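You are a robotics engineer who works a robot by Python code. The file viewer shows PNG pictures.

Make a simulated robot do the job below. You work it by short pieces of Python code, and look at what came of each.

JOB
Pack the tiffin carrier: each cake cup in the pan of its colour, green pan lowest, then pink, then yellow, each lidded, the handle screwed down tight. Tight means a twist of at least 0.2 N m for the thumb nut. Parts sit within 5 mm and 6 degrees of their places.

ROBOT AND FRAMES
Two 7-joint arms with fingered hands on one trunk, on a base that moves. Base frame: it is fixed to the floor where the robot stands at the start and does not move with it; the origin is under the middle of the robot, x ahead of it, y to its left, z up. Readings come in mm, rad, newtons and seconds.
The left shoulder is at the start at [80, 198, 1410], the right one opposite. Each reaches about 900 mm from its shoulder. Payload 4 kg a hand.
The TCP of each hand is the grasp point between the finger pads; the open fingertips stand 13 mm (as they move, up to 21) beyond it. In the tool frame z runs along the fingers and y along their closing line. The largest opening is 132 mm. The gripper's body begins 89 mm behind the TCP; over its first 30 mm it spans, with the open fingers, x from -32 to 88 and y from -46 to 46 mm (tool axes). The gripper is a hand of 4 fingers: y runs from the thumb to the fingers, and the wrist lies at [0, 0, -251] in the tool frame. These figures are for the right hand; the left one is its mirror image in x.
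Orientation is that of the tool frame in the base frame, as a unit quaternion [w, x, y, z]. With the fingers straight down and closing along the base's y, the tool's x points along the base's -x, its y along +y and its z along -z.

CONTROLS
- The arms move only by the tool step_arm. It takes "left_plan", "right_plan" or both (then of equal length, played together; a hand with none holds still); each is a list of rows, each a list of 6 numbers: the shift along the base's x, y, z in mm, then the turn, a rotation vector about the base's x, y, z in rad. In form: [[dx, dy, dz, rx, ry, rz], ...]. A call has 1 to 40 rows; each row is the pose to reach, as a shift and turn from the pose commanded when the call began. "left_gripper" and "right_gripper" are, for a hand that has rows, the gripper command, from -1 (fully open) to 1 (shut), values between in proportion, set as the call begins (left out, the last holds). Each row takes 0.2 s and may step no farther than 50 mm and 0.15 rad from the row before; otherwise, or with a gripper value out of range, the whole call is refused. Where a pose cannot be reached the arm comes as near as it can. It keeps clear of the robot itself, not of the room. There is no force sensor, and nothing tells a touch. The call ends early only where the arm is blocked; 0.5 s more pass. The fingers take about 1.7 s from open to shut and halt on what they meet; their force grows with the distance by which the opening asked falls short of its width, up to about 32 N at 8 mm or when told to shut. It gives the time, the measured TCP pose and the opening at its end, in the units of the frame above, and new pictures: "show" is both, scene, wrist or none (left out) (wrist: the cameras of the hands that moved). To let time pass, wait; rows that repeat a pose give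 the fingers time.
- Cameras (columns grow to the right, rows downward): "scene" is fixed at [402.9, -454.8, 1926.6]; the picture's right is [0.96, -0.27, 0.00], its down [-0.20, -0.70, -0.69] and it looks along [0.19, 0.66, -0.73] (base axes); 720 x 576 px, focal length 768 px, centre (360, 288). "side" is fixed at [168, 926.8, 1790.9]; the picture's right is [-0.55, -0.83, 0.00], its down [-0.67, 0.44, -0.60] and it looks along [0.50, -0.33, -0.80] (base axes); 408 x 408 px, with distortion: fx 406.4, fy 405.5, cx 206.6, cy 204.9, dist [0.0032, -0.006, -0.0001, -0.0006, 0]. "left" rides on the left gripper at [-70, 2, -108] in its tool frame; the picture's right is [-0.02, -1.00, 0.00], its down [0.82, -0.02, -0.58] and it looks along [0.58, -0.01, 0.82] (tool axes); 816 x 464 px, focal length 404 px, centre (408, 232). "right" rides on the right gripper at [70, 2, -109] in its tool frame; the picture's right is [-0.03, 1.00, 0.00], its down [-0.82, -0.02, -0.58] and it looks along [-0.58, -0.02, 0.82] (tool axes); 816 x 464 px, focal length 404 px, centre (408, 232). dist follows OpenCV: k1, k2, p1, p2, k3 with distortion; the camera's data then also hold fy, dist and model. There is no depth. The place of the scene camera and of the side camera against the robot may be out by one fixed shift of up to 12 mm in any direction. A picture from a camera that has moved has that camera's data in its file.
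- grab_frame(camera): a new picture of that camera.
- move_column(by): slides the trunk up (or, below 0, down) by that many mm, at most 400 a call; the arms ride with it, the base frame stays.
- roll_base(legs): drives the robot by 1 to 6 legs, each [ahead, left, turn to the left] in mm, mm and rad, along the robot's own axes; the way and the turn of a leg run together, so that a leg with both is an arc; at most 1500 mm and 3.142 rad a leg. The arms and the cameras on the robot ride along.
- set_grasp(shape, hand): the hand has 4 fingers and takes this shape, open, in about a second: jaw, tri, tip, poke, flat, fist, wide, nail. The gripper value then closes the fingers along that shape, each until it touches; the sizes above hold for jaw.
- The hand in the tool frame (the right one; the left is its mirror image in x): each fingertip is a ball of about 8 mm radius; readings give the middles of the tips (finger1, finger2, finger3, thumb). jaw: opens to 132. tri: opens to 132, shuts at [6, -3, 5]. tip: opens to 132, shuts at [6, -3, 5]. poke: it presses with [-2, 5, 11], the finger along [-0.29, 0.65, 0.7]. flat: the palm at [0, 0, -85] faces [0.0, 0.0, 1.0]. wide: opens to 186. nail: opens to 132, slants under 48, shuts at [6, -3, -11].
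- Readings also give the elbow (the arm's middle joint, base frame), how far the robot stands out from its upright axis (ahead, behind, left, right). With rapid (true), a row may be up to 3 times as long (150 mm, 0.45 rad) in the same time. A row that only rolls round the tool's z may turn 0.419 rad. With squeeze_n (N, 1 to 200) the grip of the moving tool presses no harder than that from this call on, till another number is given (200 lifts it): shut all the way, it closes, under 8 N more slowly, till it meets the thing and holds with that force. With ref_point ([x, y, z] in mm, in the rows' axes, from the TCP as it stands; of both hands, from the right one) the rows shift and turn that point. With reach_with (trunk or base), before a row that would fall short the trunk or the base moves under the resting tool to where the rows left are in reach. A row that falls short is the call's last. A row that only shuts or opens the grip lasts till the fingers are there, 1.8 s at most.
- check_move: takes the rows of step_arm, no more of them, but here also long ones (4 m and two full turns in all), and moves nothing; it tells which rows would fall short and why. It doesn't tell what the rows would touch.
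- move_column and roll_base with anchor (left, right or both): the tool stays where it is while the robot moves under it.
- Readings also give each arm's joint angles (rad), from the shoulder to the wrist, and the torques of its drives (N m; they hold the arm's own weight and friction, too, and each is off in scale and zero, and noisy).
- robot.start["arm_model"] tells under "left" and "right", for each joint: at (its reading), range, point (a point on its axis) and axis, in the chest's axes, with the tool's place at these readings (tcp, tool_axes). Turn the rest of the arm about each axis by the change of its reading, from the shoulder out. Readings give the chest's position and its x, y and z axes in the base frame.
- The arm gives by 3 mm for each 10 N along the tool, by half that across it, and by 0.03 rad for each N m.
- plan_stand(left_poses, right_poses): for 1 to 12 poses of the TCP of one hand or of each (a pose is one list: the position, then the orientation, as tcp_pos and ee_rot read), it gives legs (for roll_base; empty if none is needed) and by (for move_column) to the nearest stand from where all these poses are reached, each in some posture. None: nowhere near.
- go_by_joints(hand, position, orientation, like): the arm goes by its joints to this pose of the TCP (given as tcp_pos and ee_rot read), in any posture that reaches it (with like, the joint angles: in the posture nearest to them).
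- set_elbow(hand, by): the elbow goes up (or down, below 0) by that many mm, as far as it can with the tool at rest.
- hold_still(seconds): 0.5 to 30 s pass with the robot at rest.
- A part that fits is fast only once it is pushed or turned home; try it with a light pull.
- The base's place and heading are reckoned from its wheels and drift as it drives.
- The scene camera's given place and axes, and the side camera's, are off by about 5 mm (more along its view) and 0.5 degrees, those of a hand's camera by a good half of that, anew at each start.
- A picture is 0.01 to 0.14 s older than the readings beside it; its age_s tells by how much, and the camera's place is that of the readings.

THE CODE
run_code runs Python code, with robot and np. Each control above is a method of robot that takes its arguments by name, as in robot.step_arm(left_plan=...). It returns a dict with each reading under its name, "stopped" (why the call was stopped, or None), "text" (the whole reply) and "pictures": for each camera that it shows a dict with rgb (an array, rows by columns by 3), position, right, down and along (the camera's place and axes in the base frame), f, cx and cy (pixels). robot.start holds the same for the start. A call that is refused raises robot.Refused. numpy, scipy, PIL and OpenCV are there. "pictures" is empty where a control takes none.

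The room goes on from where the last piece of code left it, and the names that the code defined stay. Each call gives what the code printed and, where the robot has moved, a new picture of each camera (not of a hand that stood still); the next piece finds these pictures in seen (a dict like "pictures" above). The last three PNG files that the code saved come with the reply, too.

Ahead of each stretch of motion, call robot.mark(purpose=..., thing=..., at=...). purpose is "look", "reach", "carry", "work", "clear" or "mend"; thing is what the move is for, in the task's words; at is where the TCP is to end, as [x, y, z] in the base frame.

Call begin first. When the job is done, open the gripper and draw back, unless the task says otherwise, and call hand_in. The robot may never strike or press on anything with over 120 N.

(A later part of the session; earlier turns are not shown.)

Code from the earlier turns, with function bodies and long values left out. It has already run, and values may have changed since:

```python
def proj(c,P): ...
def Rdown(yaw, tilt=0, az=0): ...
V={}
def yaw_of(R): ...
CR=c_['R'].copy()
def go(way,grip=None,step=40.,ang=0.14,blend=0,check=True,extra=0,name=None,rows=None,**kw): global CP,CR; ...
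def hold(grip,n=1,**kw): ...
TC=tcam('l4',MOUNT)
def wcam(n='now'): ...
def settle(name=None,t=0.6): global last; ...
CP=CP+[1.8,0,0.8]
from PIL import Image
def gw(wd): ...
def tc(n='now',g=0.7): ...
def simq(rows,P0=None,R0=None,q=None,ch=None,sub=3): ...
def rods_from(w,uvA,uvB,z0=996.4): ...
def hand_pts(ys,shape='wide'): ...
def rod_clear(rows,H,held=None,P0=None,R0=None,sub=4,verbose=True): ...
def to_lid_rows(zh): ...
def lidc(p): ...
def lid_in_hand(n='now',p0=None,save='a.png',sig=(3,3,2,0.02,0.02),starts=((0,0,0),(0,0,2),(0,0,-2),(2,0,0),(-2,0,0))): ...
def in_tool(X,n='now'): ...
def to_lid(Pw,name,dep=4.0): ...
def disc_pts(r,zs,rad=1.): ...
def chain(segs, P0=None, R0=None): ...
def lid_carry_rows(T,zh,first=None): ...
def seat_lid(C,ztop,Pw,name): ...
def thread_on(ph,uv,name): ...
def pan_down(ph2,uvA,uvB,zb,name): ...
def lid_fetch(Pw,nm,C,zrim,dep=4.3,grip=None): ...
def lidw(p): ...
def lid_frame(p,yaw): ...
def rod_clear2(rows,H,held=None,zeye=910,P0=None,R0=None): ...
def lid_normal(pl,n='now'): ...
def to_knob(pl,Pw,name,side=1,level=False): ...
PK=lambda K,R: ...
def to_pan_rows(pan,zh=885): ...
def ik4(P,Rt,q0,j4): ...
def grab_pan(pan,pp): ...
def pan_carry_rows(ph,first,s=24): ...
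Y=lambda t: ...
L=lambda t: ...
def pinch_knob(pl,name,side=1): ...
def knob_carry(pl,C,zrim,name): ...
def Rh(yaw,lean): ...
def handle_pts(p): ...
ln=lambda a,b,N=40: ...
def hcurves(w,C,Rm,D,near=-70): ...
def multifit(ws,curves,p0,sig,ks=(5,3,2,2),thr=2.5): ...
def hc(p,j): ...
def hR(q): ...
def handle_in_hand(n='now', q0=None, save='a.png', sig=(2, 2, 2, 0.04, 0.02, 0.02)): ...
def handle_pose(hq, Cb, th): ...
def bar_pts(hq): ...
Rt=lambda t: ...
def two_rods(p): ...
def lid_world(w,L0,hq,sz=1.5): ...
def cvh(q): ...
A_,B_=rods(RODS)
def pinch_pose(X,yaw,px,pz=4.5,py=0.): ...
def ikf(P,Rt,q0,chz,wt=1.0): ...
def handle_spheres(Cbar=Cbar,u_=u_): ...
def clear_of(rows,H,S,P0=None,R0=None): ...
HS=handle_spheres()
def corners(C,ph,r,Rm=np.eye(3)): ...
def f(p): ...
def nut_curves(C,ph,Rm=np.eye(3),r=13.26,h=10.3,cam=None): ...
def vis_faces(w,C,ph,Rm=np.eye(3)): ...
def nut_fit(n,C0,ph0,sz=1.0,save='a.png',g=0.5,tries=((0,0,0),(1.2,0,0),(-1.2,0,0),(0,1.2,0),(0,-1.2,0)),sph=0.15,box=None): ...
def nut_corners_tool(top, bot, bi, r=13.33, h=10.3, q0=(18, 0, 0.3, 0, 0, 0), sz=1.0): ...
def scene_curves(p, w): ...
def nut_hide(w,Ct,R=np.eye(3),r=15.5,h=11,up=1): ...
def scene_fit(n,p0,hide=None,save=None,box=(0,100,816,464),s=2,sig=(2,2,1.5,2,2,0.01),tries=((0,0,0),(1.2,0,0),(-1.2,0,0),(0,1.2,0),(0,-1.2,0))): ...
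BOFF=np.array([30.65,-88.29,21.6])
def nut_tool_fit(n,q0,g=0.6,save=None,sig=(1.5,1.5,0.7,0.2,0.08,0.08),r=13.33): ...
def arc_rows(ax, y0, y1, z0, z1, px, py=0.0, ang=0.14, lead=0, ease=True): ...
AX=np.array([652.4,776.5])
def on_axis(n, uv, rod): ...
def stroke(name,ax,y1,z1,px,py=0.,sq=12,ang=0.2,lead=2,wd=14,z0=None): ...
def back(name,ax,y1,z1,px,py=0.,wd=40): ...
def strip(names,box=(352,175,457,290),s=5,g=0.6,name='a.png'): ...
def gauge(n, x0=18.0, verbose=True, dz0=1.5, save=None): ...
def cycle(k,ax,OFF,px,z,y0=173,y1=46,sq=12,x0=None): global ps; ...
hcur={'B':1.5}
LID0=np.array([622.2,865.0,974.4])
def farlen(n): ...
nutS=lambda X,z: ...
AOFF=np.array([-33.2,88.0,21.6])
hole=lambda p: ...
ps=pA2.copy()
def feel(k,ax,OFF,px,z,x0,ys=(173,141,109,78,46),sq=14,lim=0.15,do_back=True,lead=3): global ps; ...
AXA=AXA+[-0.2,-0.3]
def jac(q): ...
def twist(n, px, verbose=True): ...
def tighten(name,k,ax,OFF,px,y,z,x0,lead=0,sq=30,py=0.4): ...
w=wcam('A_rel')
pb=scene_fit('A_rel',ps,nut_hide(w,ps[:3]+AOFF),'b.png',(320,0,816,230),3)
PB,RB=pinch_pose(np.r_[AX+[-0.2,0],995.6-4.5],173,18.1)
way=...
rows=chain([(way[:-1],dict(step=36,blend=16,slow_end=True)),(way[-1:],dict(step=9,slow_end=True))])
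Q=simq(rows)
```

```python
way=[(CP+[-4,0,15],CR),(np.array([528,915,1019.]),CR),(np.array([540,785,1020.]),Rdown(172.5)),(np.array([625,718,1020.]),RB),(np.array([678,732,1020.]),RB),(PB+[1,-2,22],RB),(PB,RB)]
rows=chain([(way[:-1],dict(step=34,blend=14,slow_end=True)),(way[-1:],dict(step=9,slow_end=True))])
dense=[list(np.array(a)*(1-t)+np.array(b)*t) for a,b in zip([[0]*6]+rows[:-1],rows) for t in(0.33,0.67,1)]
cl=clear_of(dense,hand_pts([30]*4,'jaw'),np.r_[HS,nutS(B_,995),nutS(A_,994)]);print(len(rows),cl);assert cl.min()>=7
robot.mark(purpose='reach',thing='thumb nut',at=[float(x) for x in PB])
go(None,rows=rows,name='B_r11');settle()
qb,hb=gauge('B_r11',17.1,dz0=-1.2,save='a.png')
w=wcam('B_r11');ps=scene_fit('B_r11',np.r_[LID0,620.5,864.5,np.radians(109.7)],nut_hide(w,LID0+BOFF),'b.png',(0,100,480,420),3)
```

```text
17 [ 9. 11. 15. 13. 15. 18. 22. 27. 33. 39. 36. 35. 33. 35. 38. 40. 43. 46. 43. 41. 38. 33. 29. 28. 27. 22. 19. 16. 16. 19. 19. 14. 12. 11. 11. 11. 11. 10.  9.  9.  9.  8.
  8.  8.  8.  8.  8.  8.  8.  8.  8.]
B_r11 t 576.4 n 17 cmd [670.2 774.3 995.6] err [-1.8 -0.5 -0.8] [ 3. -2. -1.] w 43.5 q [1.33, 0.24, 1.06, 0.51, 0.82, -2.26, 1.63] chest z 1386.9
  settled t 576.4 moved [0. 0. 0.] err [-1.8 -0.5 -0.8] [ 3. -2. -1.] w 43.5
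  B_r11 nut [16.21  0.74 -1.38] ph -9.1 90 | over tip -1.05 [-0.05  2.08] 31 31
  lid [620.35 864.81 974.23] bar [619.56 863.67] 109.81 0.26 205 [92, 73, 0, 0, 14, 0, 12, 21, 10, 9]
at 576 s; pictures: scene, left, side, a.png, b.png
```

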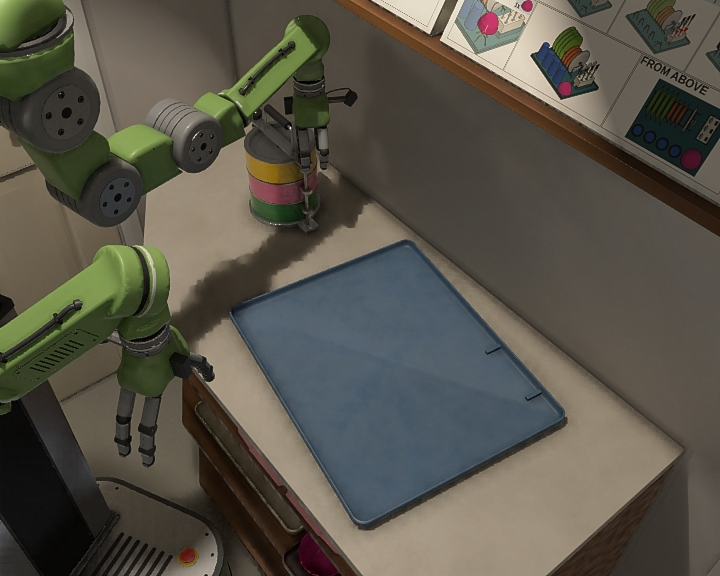

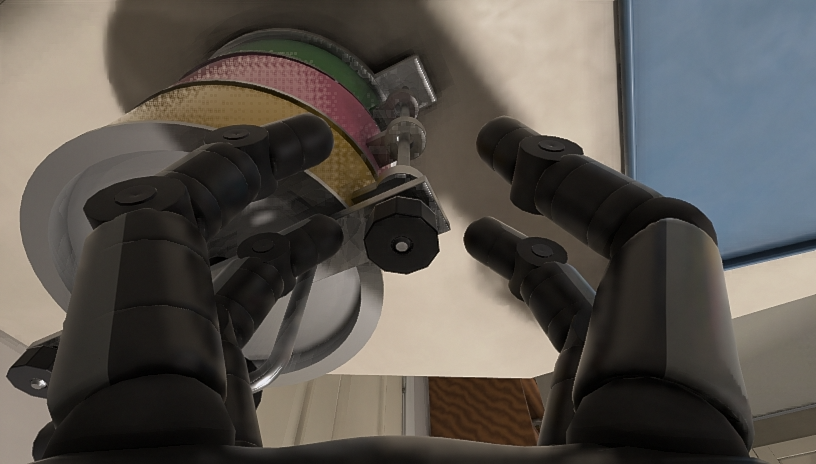

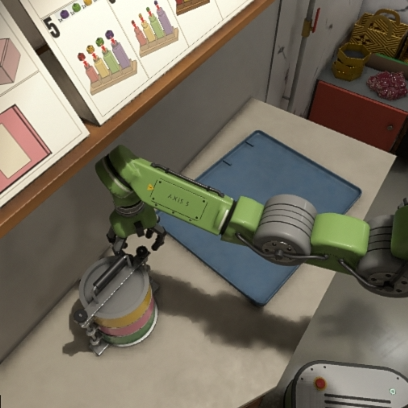

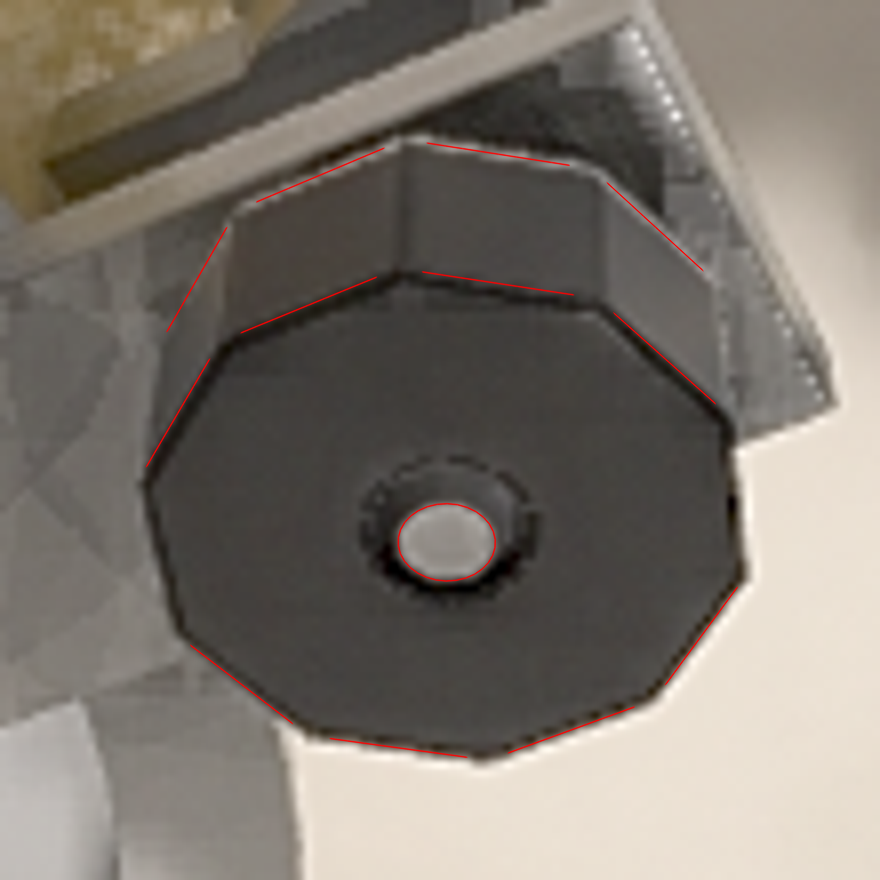

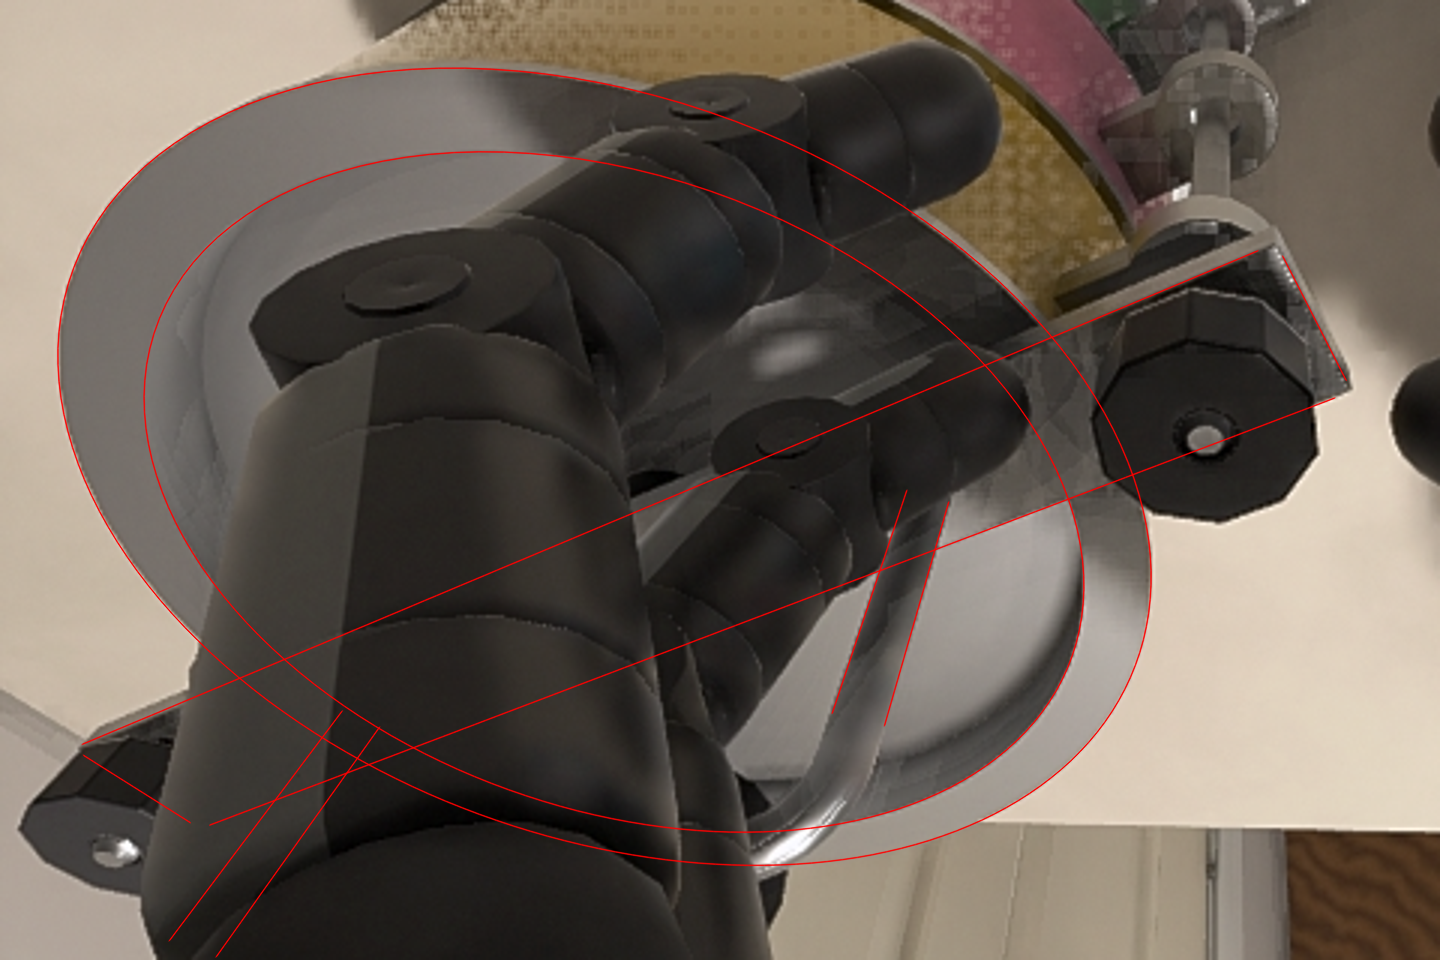

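```python
robot.mark(purpose='work',thing='thumb nut',at=[float(x) for x in pinch_pose(np.r_[AX,990.5],46,18.1)[0]])
hcur['B']=-1.1
nm=feel('B',AX,BOFF,18.1,995.6,17.1,ys=(173,110,46),do_back=False)
for n in nm[1:]: twist(n,18.1)
strip(nm,s=5)
```

```text
B_r11 nut [16.21  0.74 -1.38] ph -9.1 90 | over tip -1.05 [-0.05  2.08] 31 31
B_t12_0 t 580.5 n 12 cmd [658.6 759.5 995.5] err [-0.2  0.8 -0.5] [-5.  0. -1.] w 13.8 q [1.32, 0.18, 0.97, 0.73, 0.92, -2.42, 0.65] chest z 1386.9
   tq [ 1.24 10.9  14.04  7.9  -0.22 -0.27 -0.1 ] [[-18.2, 15.5, 5.4], [17.7, 15.4, 5.1], [18.3, -15.8, 5.3], [-19.2, -14.3, 5.0]]
  B_t12_0 nut [17.13  0.34 -0.78] ph -18.7 73 | over tip -1.2 [0.14 2.03] 31 31
  => yaw 110 slip -9.7 j7 -0.1
B_t12_1 t 582.7 n 9 cmd [639.8 763.5 995.4] err [-1.3  1.4 -0.7] [-4. -2. -8.] w 13.8 q [1.36, 0.18, 0.82, 0.96, 1.05, -2.58, -0.38] chest z 1387.5
   tq [ 1.58  9.76 12.6   7.05 -0.29 -0.1   0.02] [[-18.2, 15.5, 5.4], [17.7, 17.5, 5.5], [17.8, -15.2, 4.3], [-19.2, -14.3, 5.0]]
  B_t12_1 nut [17.3   1.79 -1.26] ph -15.0 68 | over tip -1.29 [0.02 2.02] 26 26
  => yaw 46 slip 3.7 j7 0.02
  B_t12_0 j7 -0.1 force (tool) [ 1.6 -0.4] twist 0.105
  B_t12_1 j7 0.02 force (tool) [ 1.8 -1.6] twist 0.008
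at 583 s; pictures: scene, left, side, a.png
```

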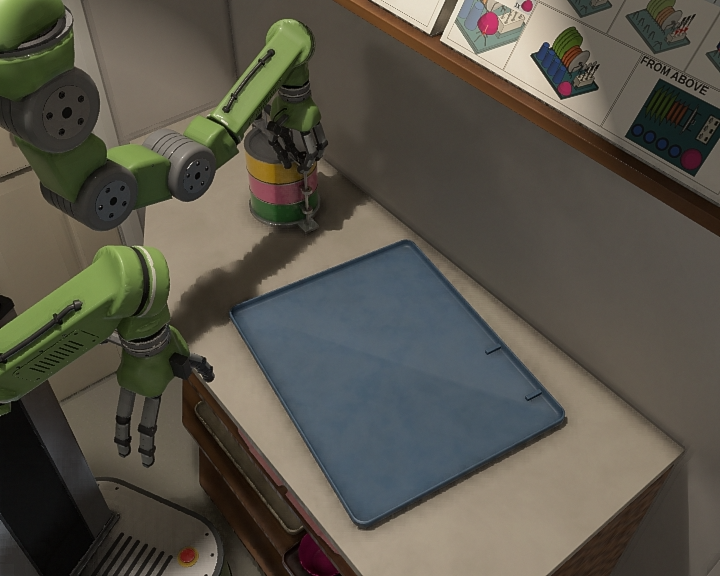

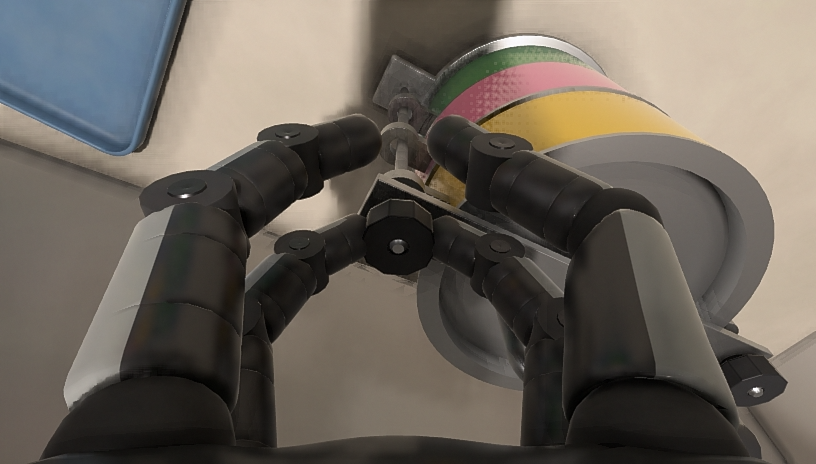

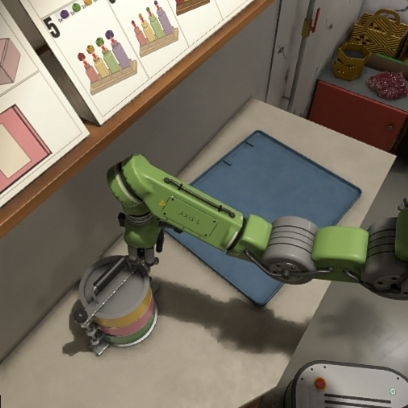

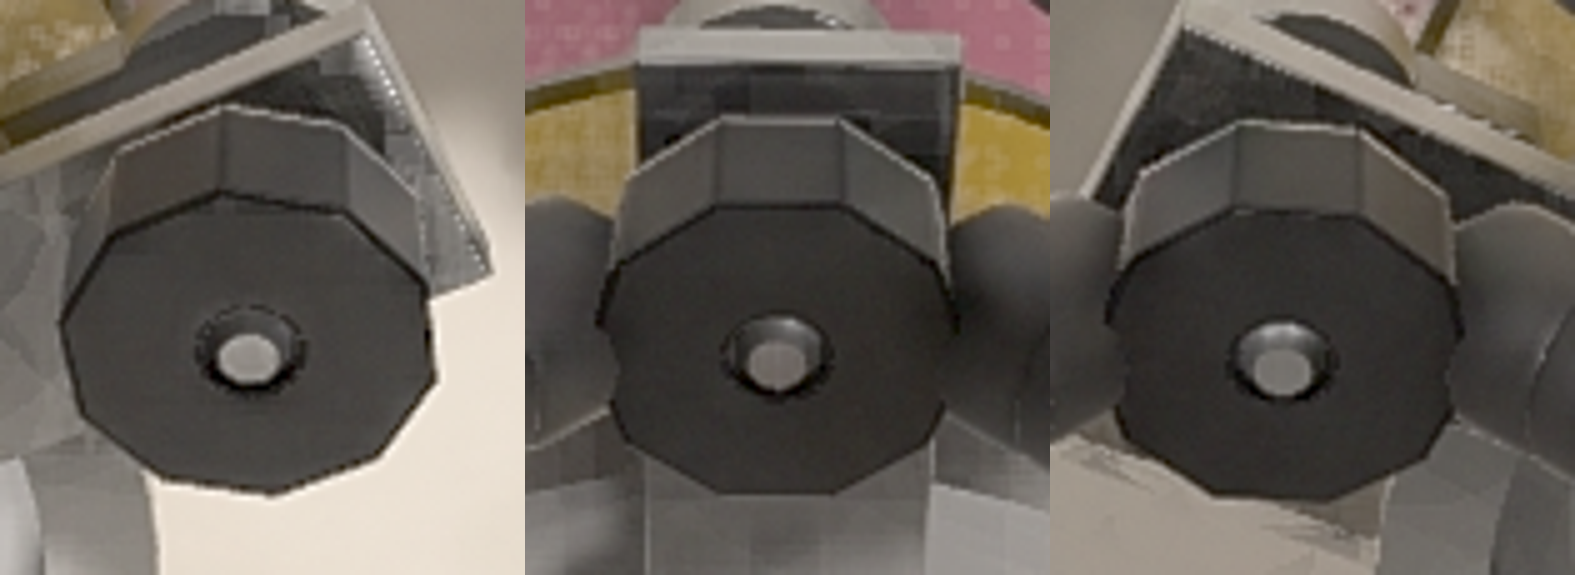

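```python
nm=feel('B',AX,BOFF,18.1,995.3,17.1,ys=(173,110,46))
for n in nm[1:]: twist(n,18.1)
strip(nm,s=5)
```

```text
B_r12 t 585.6 n 10 cmd [670.4 774.3 995.3] err [-1.8  0.7 -0.7] [ 5.  1. -1.] w 39.3 q [1.33, 0.24, 1.05, 0.52, 0.81, -2.26, 1.64] chest z 1387.1
   tq [ 0.58 10.9  14.49  8.36 -0.02  0.06 -0.01]
  B_r12 nut [16.01 -0.4  -0.99] ph 3.7 84 | over tip -1.13 [-0.07  2.07] 31 31
B_t13_0 t 589.4 n 12 cmd [658.6 759.5 995.2] err [-1.3  2.9  0.3] [-1. -6. -4.] w 13.1 q [1.33, 0.18, 0.96, 0.75, 0.93, -2.42, 0.65] chest z 1386.2
   tq [-1.41 10.22 13.75  7.45  0.46  0.23  0.04] [[-18.0, 13.7, 5.3], [17.2, 15.5, 6.1], [18.0, -15.5, 5.3], [-19.4, -15.5, 6.6]]
  B_t13_0 nut [14.78  0.84 -1.14] ph -11.5 81 | over tip -1.4 [0.04 2.  ] 27 27
  => yaw 110 slip -15.2 j7 0.04
B_t13_1 t 591.7 n 9 cmd [639.8 763.5 995.1] err [-1.   0.2  0.8] [-2.  2. -8.] w 13.1 q [1.35, 0.17, 0.86, 0.93, 1.04, -2.57, -0.39] chest z 1387.0
   tq [ 1.06  9.49 12.65  6.69 -0.28 -0.75  0.04] [[-18.0, 13.7, 5.3], [17.2, 15.5, 6.1], [18.4, -15.2, 4.8], [-19.4, -15.5, 6.6]]
  B_t13_1 nut [17.45  1.   -1.06] ph 3.9 85 | over tip -1.39 [0.05 2.01] 25 25
  => yaw 46 slip 15.4 j7 0.04
  B_t13_0 j7 0.04 force (tool) [-2.4 -0.6] twist -0.027
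  B_t13_1 j7 0.04 force (tool) [-4.4 -2.2] twist -0.002
at 592 s; pictures: scene, side, a.png
```

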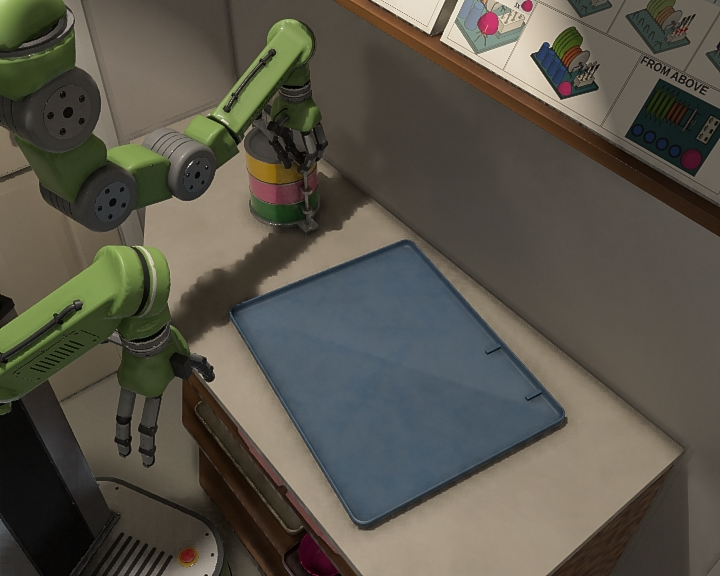

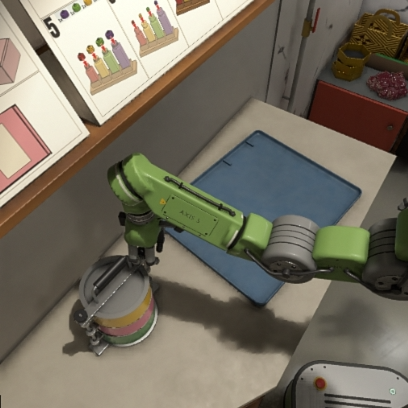

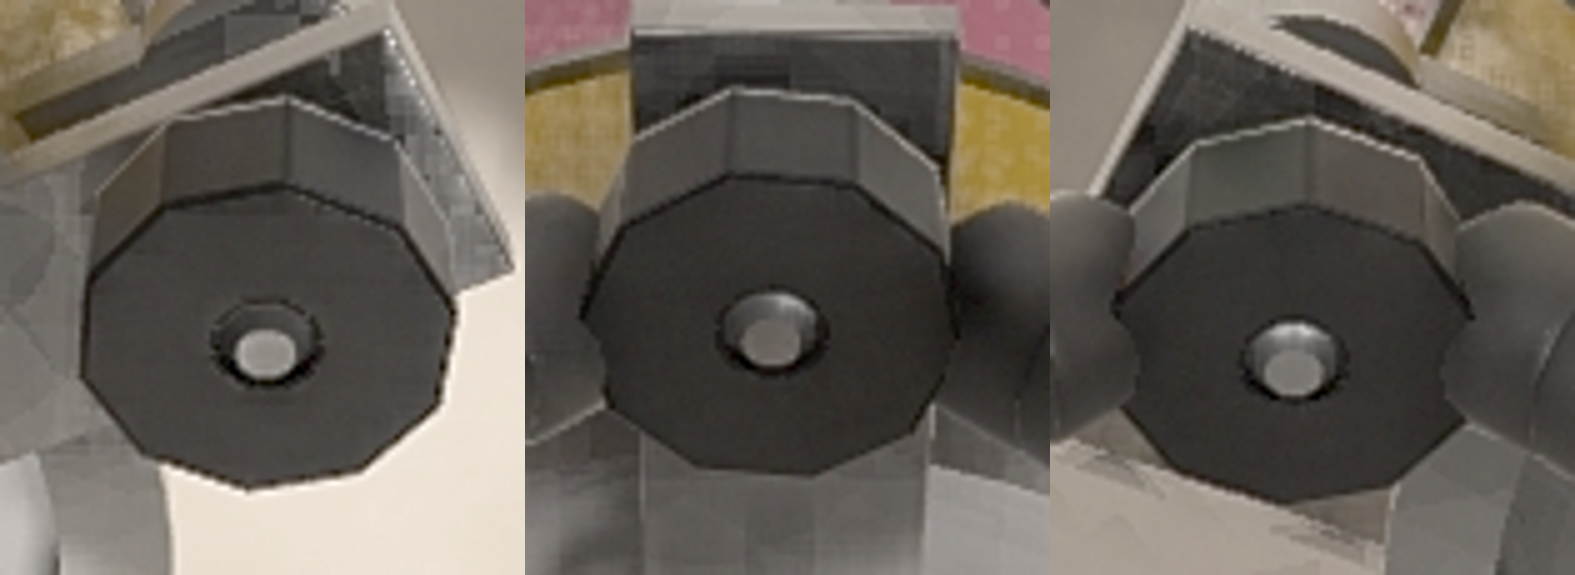

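```python
def holes(names,s=16,name='a.png',g=0.6,x0=17.1):
    ims=[]
    for n in names:
        q,h=gauge(n,x0,dz0=-1.3);u,v=proj(TC,q[:3])[0];u,v=int(round(u)),int(round(v))
        ims.append(np.array(Image.fromarray(tc(n,g)['rgb']).crop((u-14,v-14,u+14,v+14)).resize((28*s,28*s),Image.BICUBIC)))
    return np.hstack(ims)
Image.fromarray(np.vstack([holes(['B_r9','B_r10','B_r11','B_r12']),holes(['B_t10','B_t11','B_t12_1','B_t13_1'])])).save('a.png')
strip(['B_t11','B_t13_1'],box=(270,150,540,330),s=3,name='b.png')
for n in['B_t10','B_t11','B_t12_0','B_t12_1','B_t13_0','B_t13_1']: print(n,V[n]['w'],V[n]['tips'].tolist())
print([k for k in last.keys()])
```

```text
B_r9 nut [15.63  0.3  -0.72] ph -6.7 82 | over tip -0.44 [-0.07  2.08] 31 31
  B_r10 nut [16.94 -0.27 -0.71] ph 7.8 89 | over tip -0.73 [-0.    2.07] 31 31
  B_r11 nut [16.21  0.74 -1.38] ph -9.1 90 | over tip -1.05 [-0.05  2.08] 31 31
  B_r12 nut [16.01 -0.4  -0.99] ph 3.7 84 | over tip -1.13 [-0.07  2.07] 31 31
  B_t10 nut [16.14  0.35 -1.13] ph -10.1 92 | over tip -0.88 [-0.04  2.05] 30 30
  B_t11 nut [17.21  0.45 -0.75] ph 7.9 88 | over tip -1.2 [0.02 2.  ] 25 25
  B_t12_1 nut [17.3   1.79 -1.26] ph -15.0 68 | over tip -1.29 [0.02 2.02] 26 26
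  B_t13_1 nut [17.45  1.   -1.06] ph 3.9 85 | over tip -1.39 [0.05 2.01] 25 25
B_t10 17.4 [[-17.3, 4.6, 0.0], [18.7, 18.3, 4.7], [18.2, -18.5, 4.6], [-17.9, -7.9, 0.5]]
B_t11 15.3 [[-18.1, 14.2, 4.8], [17.7, 17.9, 5.6], [18.3, -17.9, 5.9], [-18.1, -15.9, 6.0]]
B_t12_0 13.8 [[-18.2, 15.5, 5.4], [17.7, 15.4, 5.1], [18.3, -15.8, 5.3], [-19.2, -14.3, 5.0]]
B_t12_1 13.8 [[-18.2, 15.5, 5.4], [17.7, 17.5, 5.5], [17.8, -15.2, 4.3], [-19.2, -14.3, 5.0]]
B_t13_0 13.1 [[-18.0, 13.7, 5.3], [17.2, 15.5, 6.1], [18.0, -15.5, 5.3], [-19.4, -15.5, 6.6]]
B_t13_1 13.1 [[-18.0, 13.7, 5.3], [17.2, 15.5, 6.1], [18.4, -15.2, 4.8], [-19.4, -15.5, 6.6]]
['stopped', 'text', 'time_s', 'left_tcp_pos', 'left_ee_rot', 'left_gripper_width', 'left_shape', 'left_fingertips', 'left_joint angles', 'left_joint torques', 'left_elbow', 'right_tcp_pos', 'right_ee_rot', 'right_gripper_width', 'right_shape', 'right_fingertips', 'right_joint angles', 'right_joint torques', 'right_elbow', "left joints allow a turn about the tool's z of", 'trunk travel left (down, up)', 'robot x, y, heading', 'stands out', 'chest position', 'chest axes', 'pictures']
at 592 s; pictures: a.png, b.png
```

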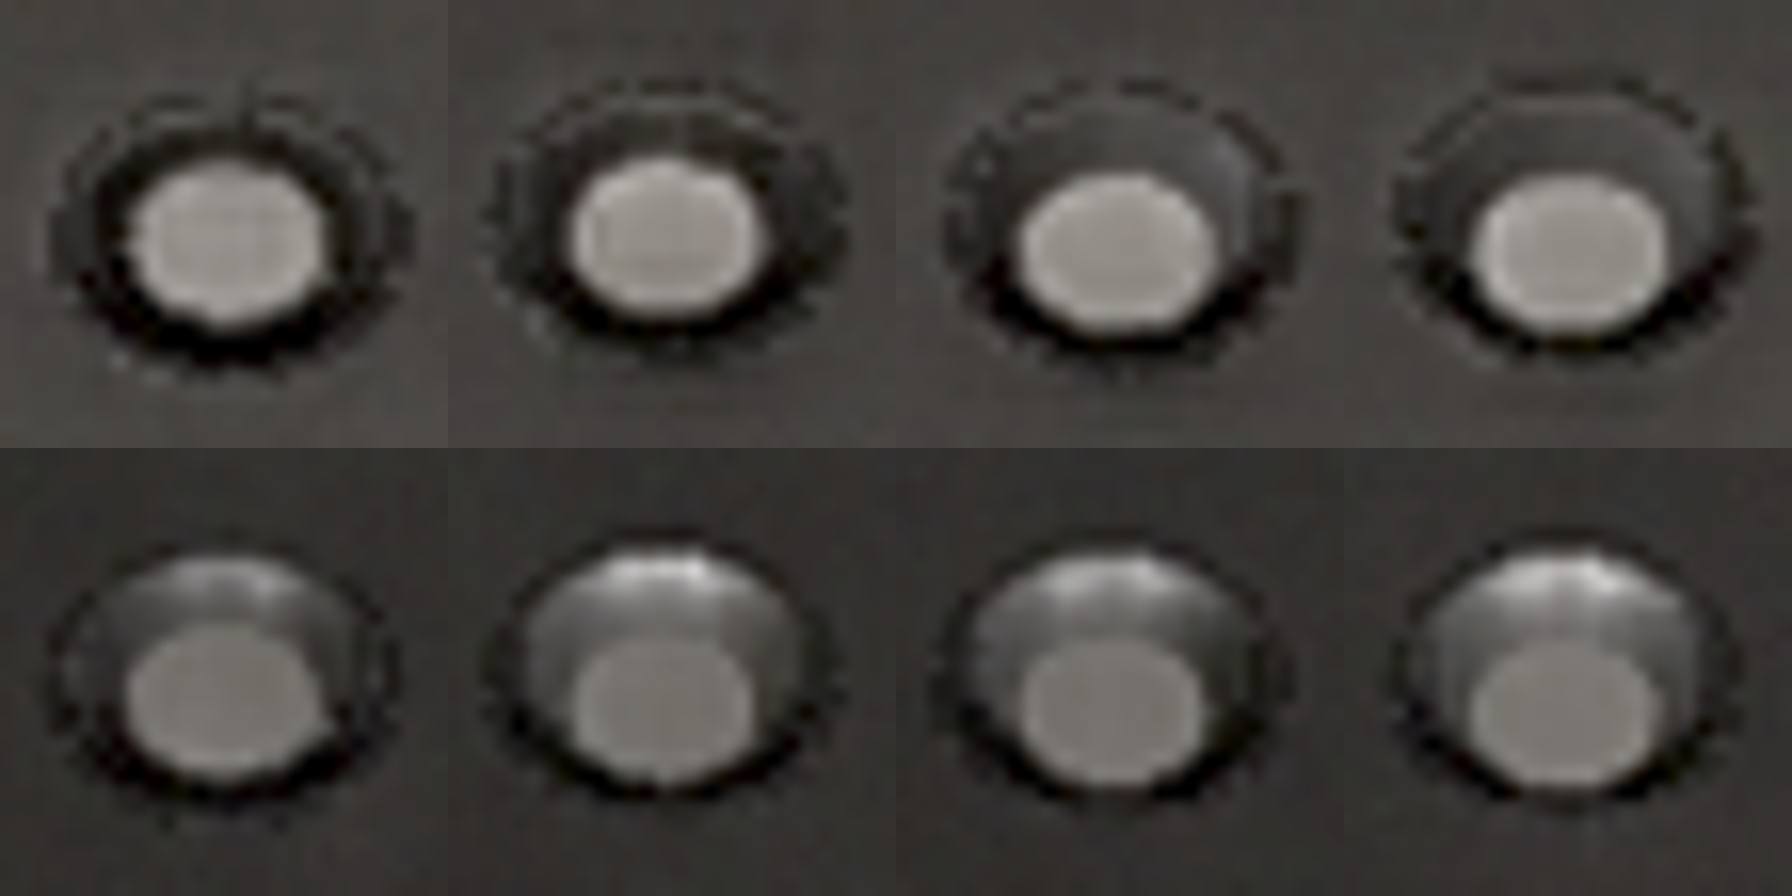

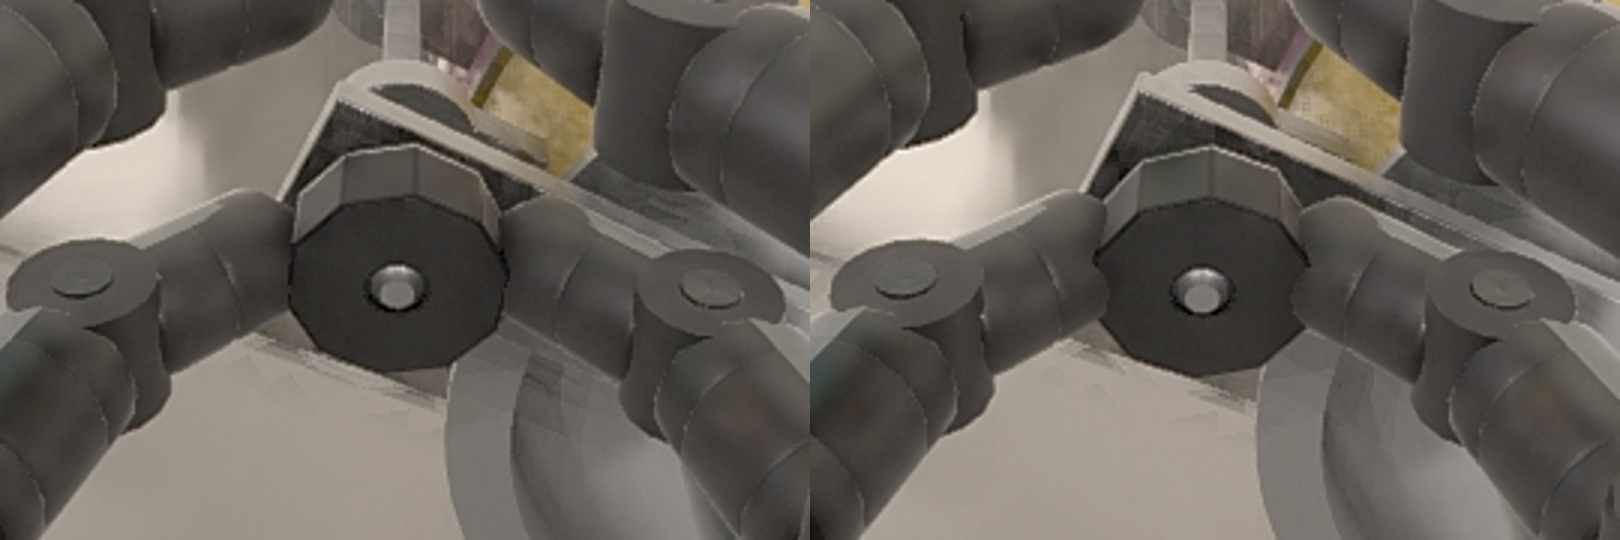

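```python
back('B_r13',AX+[0.3,0],173,994.6,18.1);qb,hb=gauge('B_r13',17.1,dz0=-1.3);hcur['B']=hb
print('nut angle',(yaw_of(wcam('B_r13')['R'])-np.degrees(qb[3]))%36)
tighten('B_f1','B',AX+[0.3,0],BOFF,18.1,158,994.5,17.1,lead=4,py=0.)
strip(['B_r13','B_f1'],box=(330,170,480,300),s=5)
```

```text
B_r13 t 594.6 n 10 cmd [670.7 774.3 994.6] err [-1.3 -0.1 -0.5] [ 1.  3. -2.] w 38.7 q [1.33, 0.25, 1.04, 0.51, 0.81, -2.26, 1.63] chest z 1388.3
   tq [ 0.71 10.28 14.17  8.05  0.1  -0.1   0.01]
  B_r13 nut [16.83 -1.05 -1.18] ph -12.8 84 | over tip -1.36 [0.07 2.05] 31 31
nut angle 5.750306822071792
B_f1 t 597.2 n 9 cmd [669.5 769.7 994.5] err [-1.6 -0.  -0.1] [0. 3. 2.] w 12.1 q [1.32, 0.23, 1.04, 0.55, 0.83, -2.29, 1.4] chest z 1386.7
   tq [ 0.99  9.23 12.09  6.43 -0.2  -0.34 -0.02] [[-17.4, 14.0, 4.6], [18.2, 15.9, 4.7], [17.8, -15.8, 6.0], [-19.0, -13.8, 5.6]]
  B_f1 nut [17.28  0.1  -0.64] ph 20.2 71 | over tip -1.28 [-0.1   2.06] 31 31
  B_f1 j7 -0.02 force (tool) [ 1.7 -0.3] twist 0.024
  lid [620.23 864.39 973.78] bar [619.57 862.66] 109.46 0.17 169 [75, 47, 0, 0, 17, 0, 20, 21, 4, 4]
  => nut angle 29.9
at 597 s; pictures: scene, left, side, a.png
```

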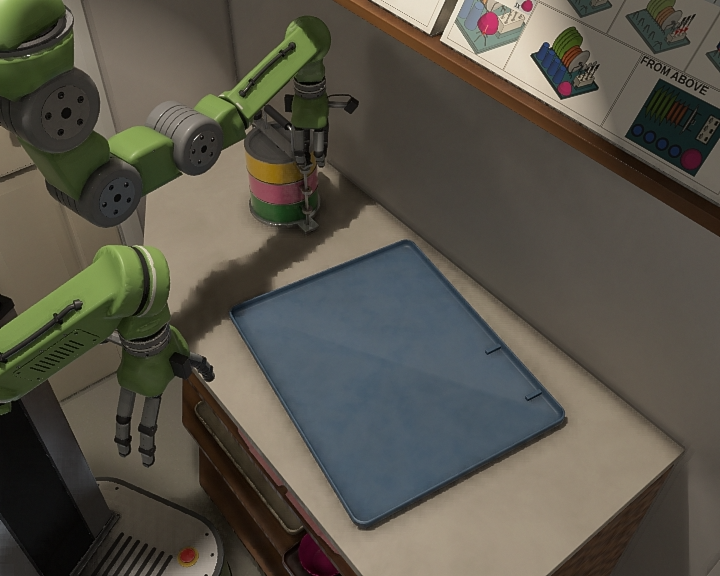

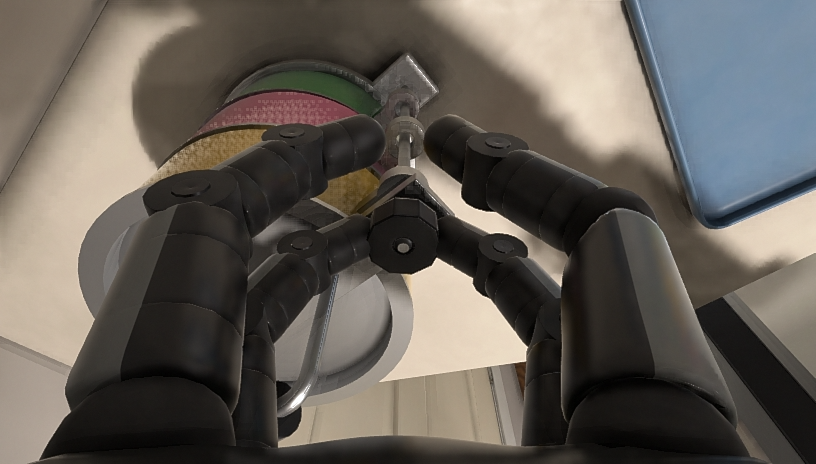

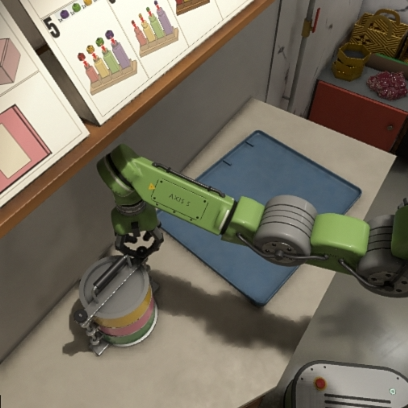

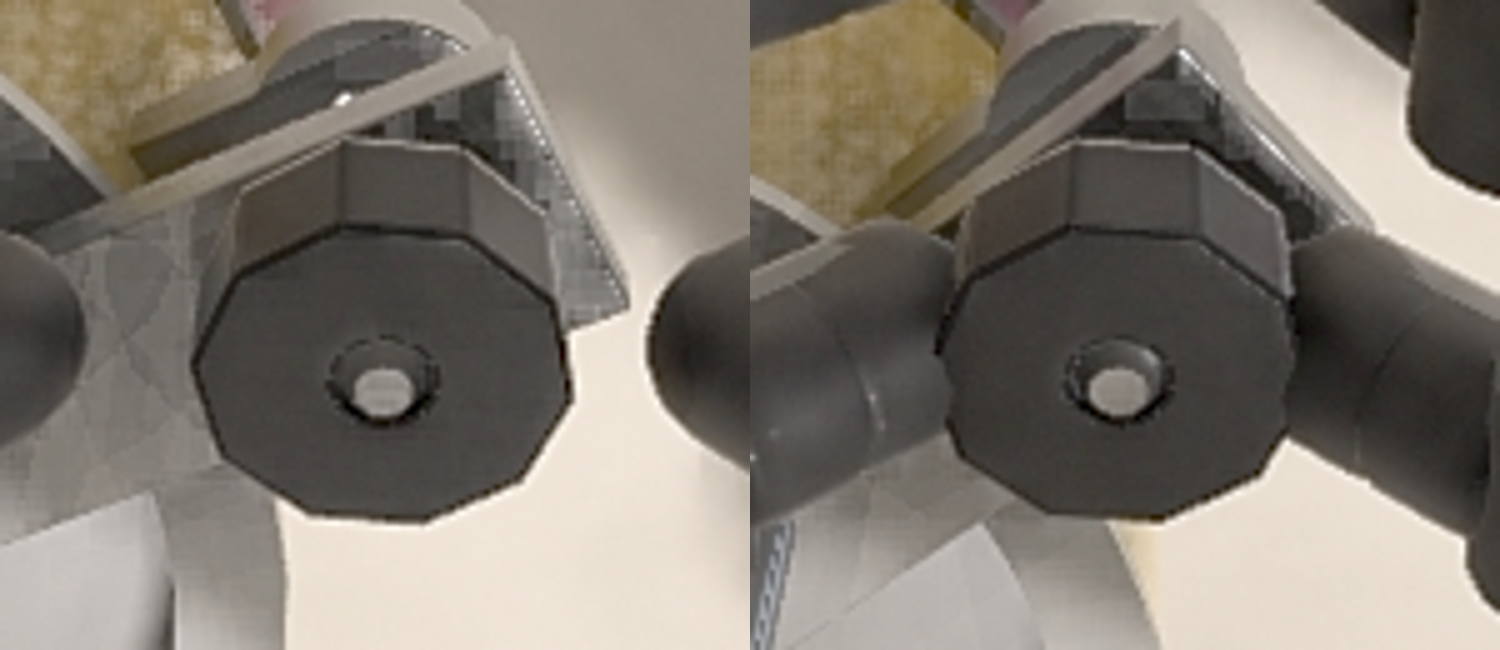

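```python
tighten('B_f2','B',AX+[0.3,0],BOFF,18.1,134,996.0,17.1,py=0.,sq=20)
strip(['B_f1','B_f2'],box=(330,170,480,300),s=5)
```

```text
B_f2 t 599.2 n 7 cmd [665.3 763.5 996. ] err [-1.7  0.5  0.3] [-3.  0.  3.] w 11.7 q [1.32, 0.2, 1.0, 0.66, 0.89, -2.37, 1.04] chest z 1386.6
   tq [-0.55 11.26 15.18  8.1   0.18 -0.06  0.03] [[-17.4, 14.0, 4.6], [18.3, 15.7, 5.6], [18.3, -14.8, 4.3], [-19.0, -13.8, 5.6]]
  B_f2 nut [16.06  1.07 -0.67] ph -22.4 83 | over tip -1.37 [0.07 2.02] 30 31
  B_f2 j7 0.03 force (tool) [-0.5 -1.7] twist 0.001
  lid [621.04 865.56 974.45] bar [620.36 864.38] 109.16 0.33 199 [63, 58, 4, 2, 53, 0, 24, 24, 48, 12]
  => nut angle 12.5
at 599 s; pictures: scene, left, side, a.png
```

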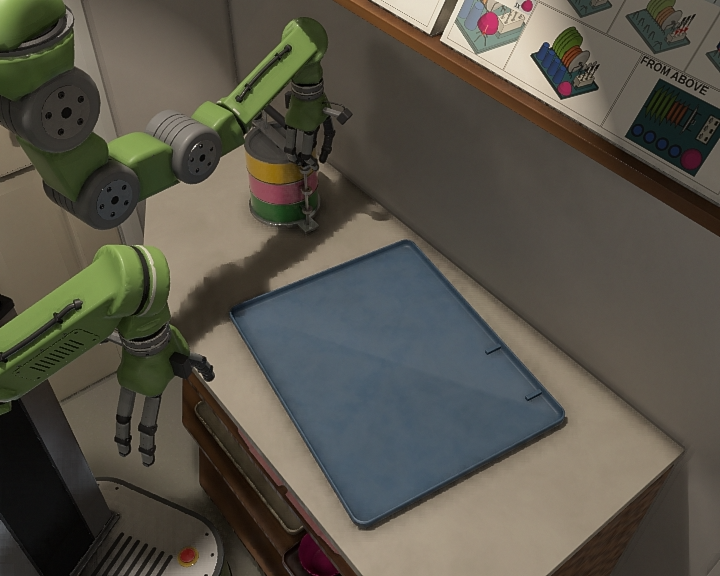

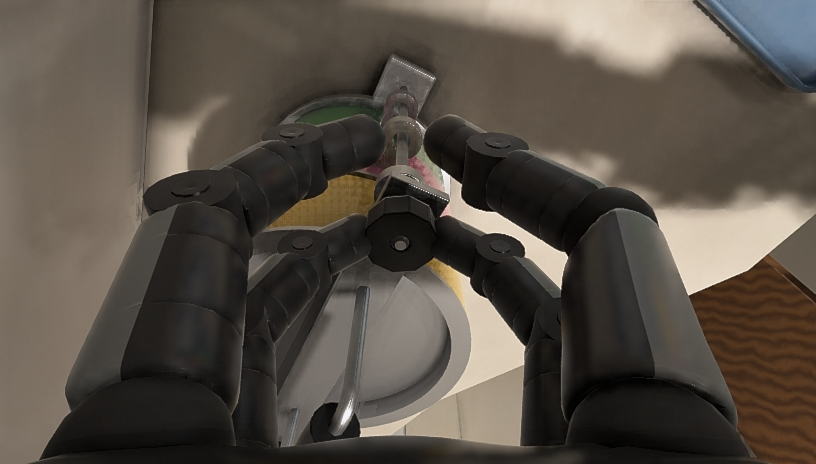

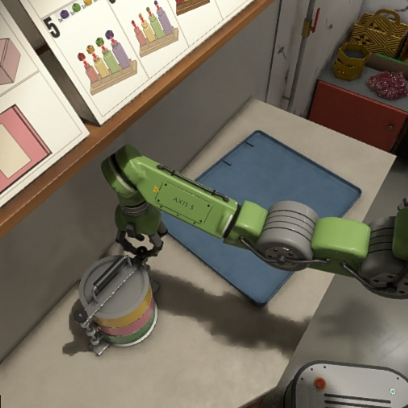

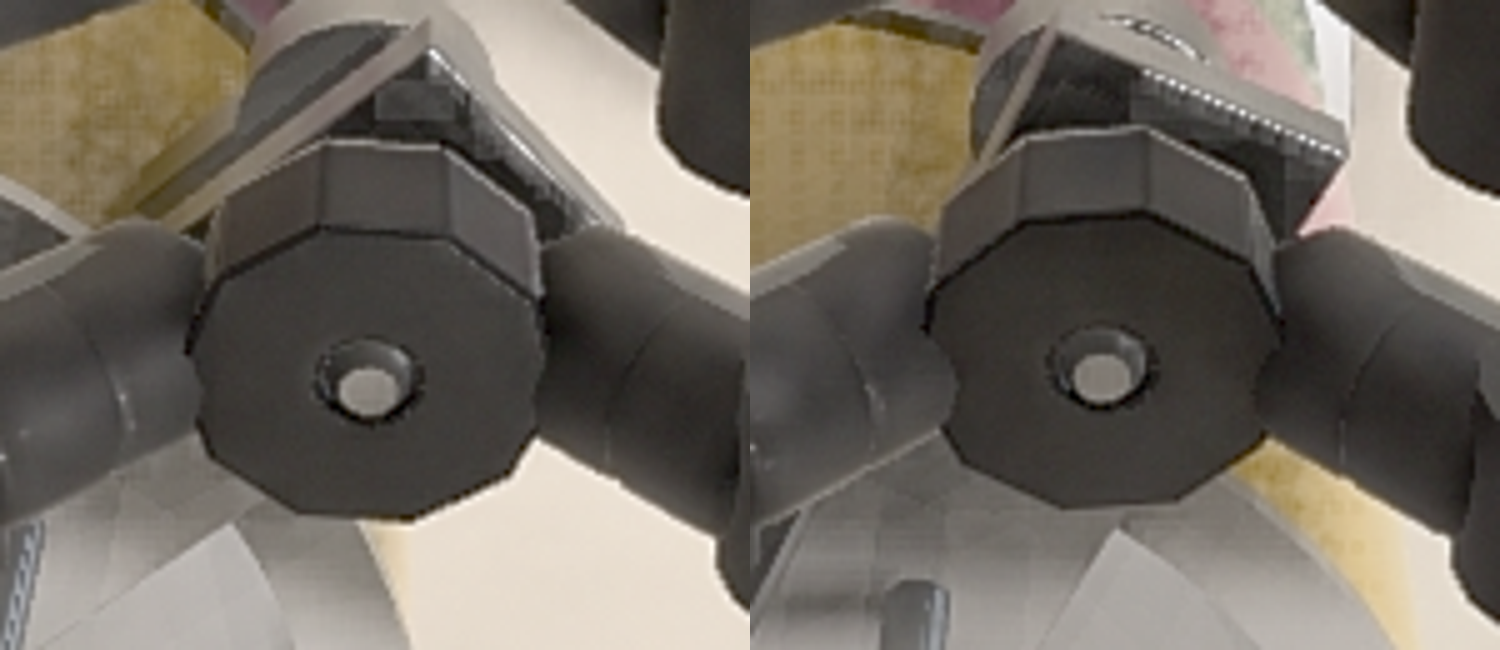

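```python
r=hold(1.0,n=3,squeeze_n=20,name='B_sq');print(r['left_fingertips'],V['B_sq']['tq']);print(r['text'][:900])
gauge('B_sq',17.1,dz0=-1.4)
strip(['B_f2','B_sq'],box=(330,170,480,300),s=5)
```

```text
B_sq t 600.5 n 3 cmd [665.3 763.5 996. ] err [-1.5  0.4 -1.2] [-2.  1.  3.] w 3.8 q [1.32, 0.21, 0.99, 0.66, 0.89, -2.37, 1.04] chest z 1386.6
[[-18.1, 5.7, 4.3], [17.9, 13.9, 5.3], [18.0, -15.2, 4.9], [-19.0, -4.1, 4.2]] [-0.16 10.88 15.01  8.65  0.01 -0.01 -0.06]
time_s: 600.5
left_tcp_pos: [663.4, 764.8, 994.4]
left_ee_rot: [0.0, 0.389, 0.921, -0.001]
left_gripper_width: 3.8
left_shape: wide
left_fingertips: [[-18.1, 5.7, 4.3], [17.9, 13.9, 5.3], [18.0, -15.2, 4.9], [-19.0, -4.1, 4.2]]
left_joint angles: [1.323, 0.208, 0.993, 0.661, 0.888, -2.367, 1.038]
left_joint torques: [-0.16, 10.88, 15.01, 8.65, 0.01, -0.01, -0.06]
left_elbow: [412.5, 587.1, 1195.2]
right_tcp_pos: [325.9, 193.2, 1054.6]
right_ee_rot: [-0.001, 0.344, 0.939, -0.001]
right_gripper_width: 131.8
right_shape: jaw
right_fingertips: [[18.3, 74.4, 5.3], [-17.3, 74.0, 4.8], [-18.5, -74.0, 5.4], [18.5, -74.0, 4.8]]
right_joint angles: [-0.778, -0.738, 1.681, 1.121, 1.829, 2.88, 1.037]
right_joint torques: [-0.56, 5.38, 13.41, 5.36, -0.02, -0.05, 0.03]
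right_elbow: [37.1, 170.6, 1197.1]
left joints allow a turn about the tool's z of: [4.363, -2.094]
trunk travel left (down, up): [-805
  B_sq nut [16.55  0.37 -0.75] ph 11.8 82 | over tip -1.38 [0.13 2.02] 31 31
at 601 s; pictures: scene, left, side, a.png
```

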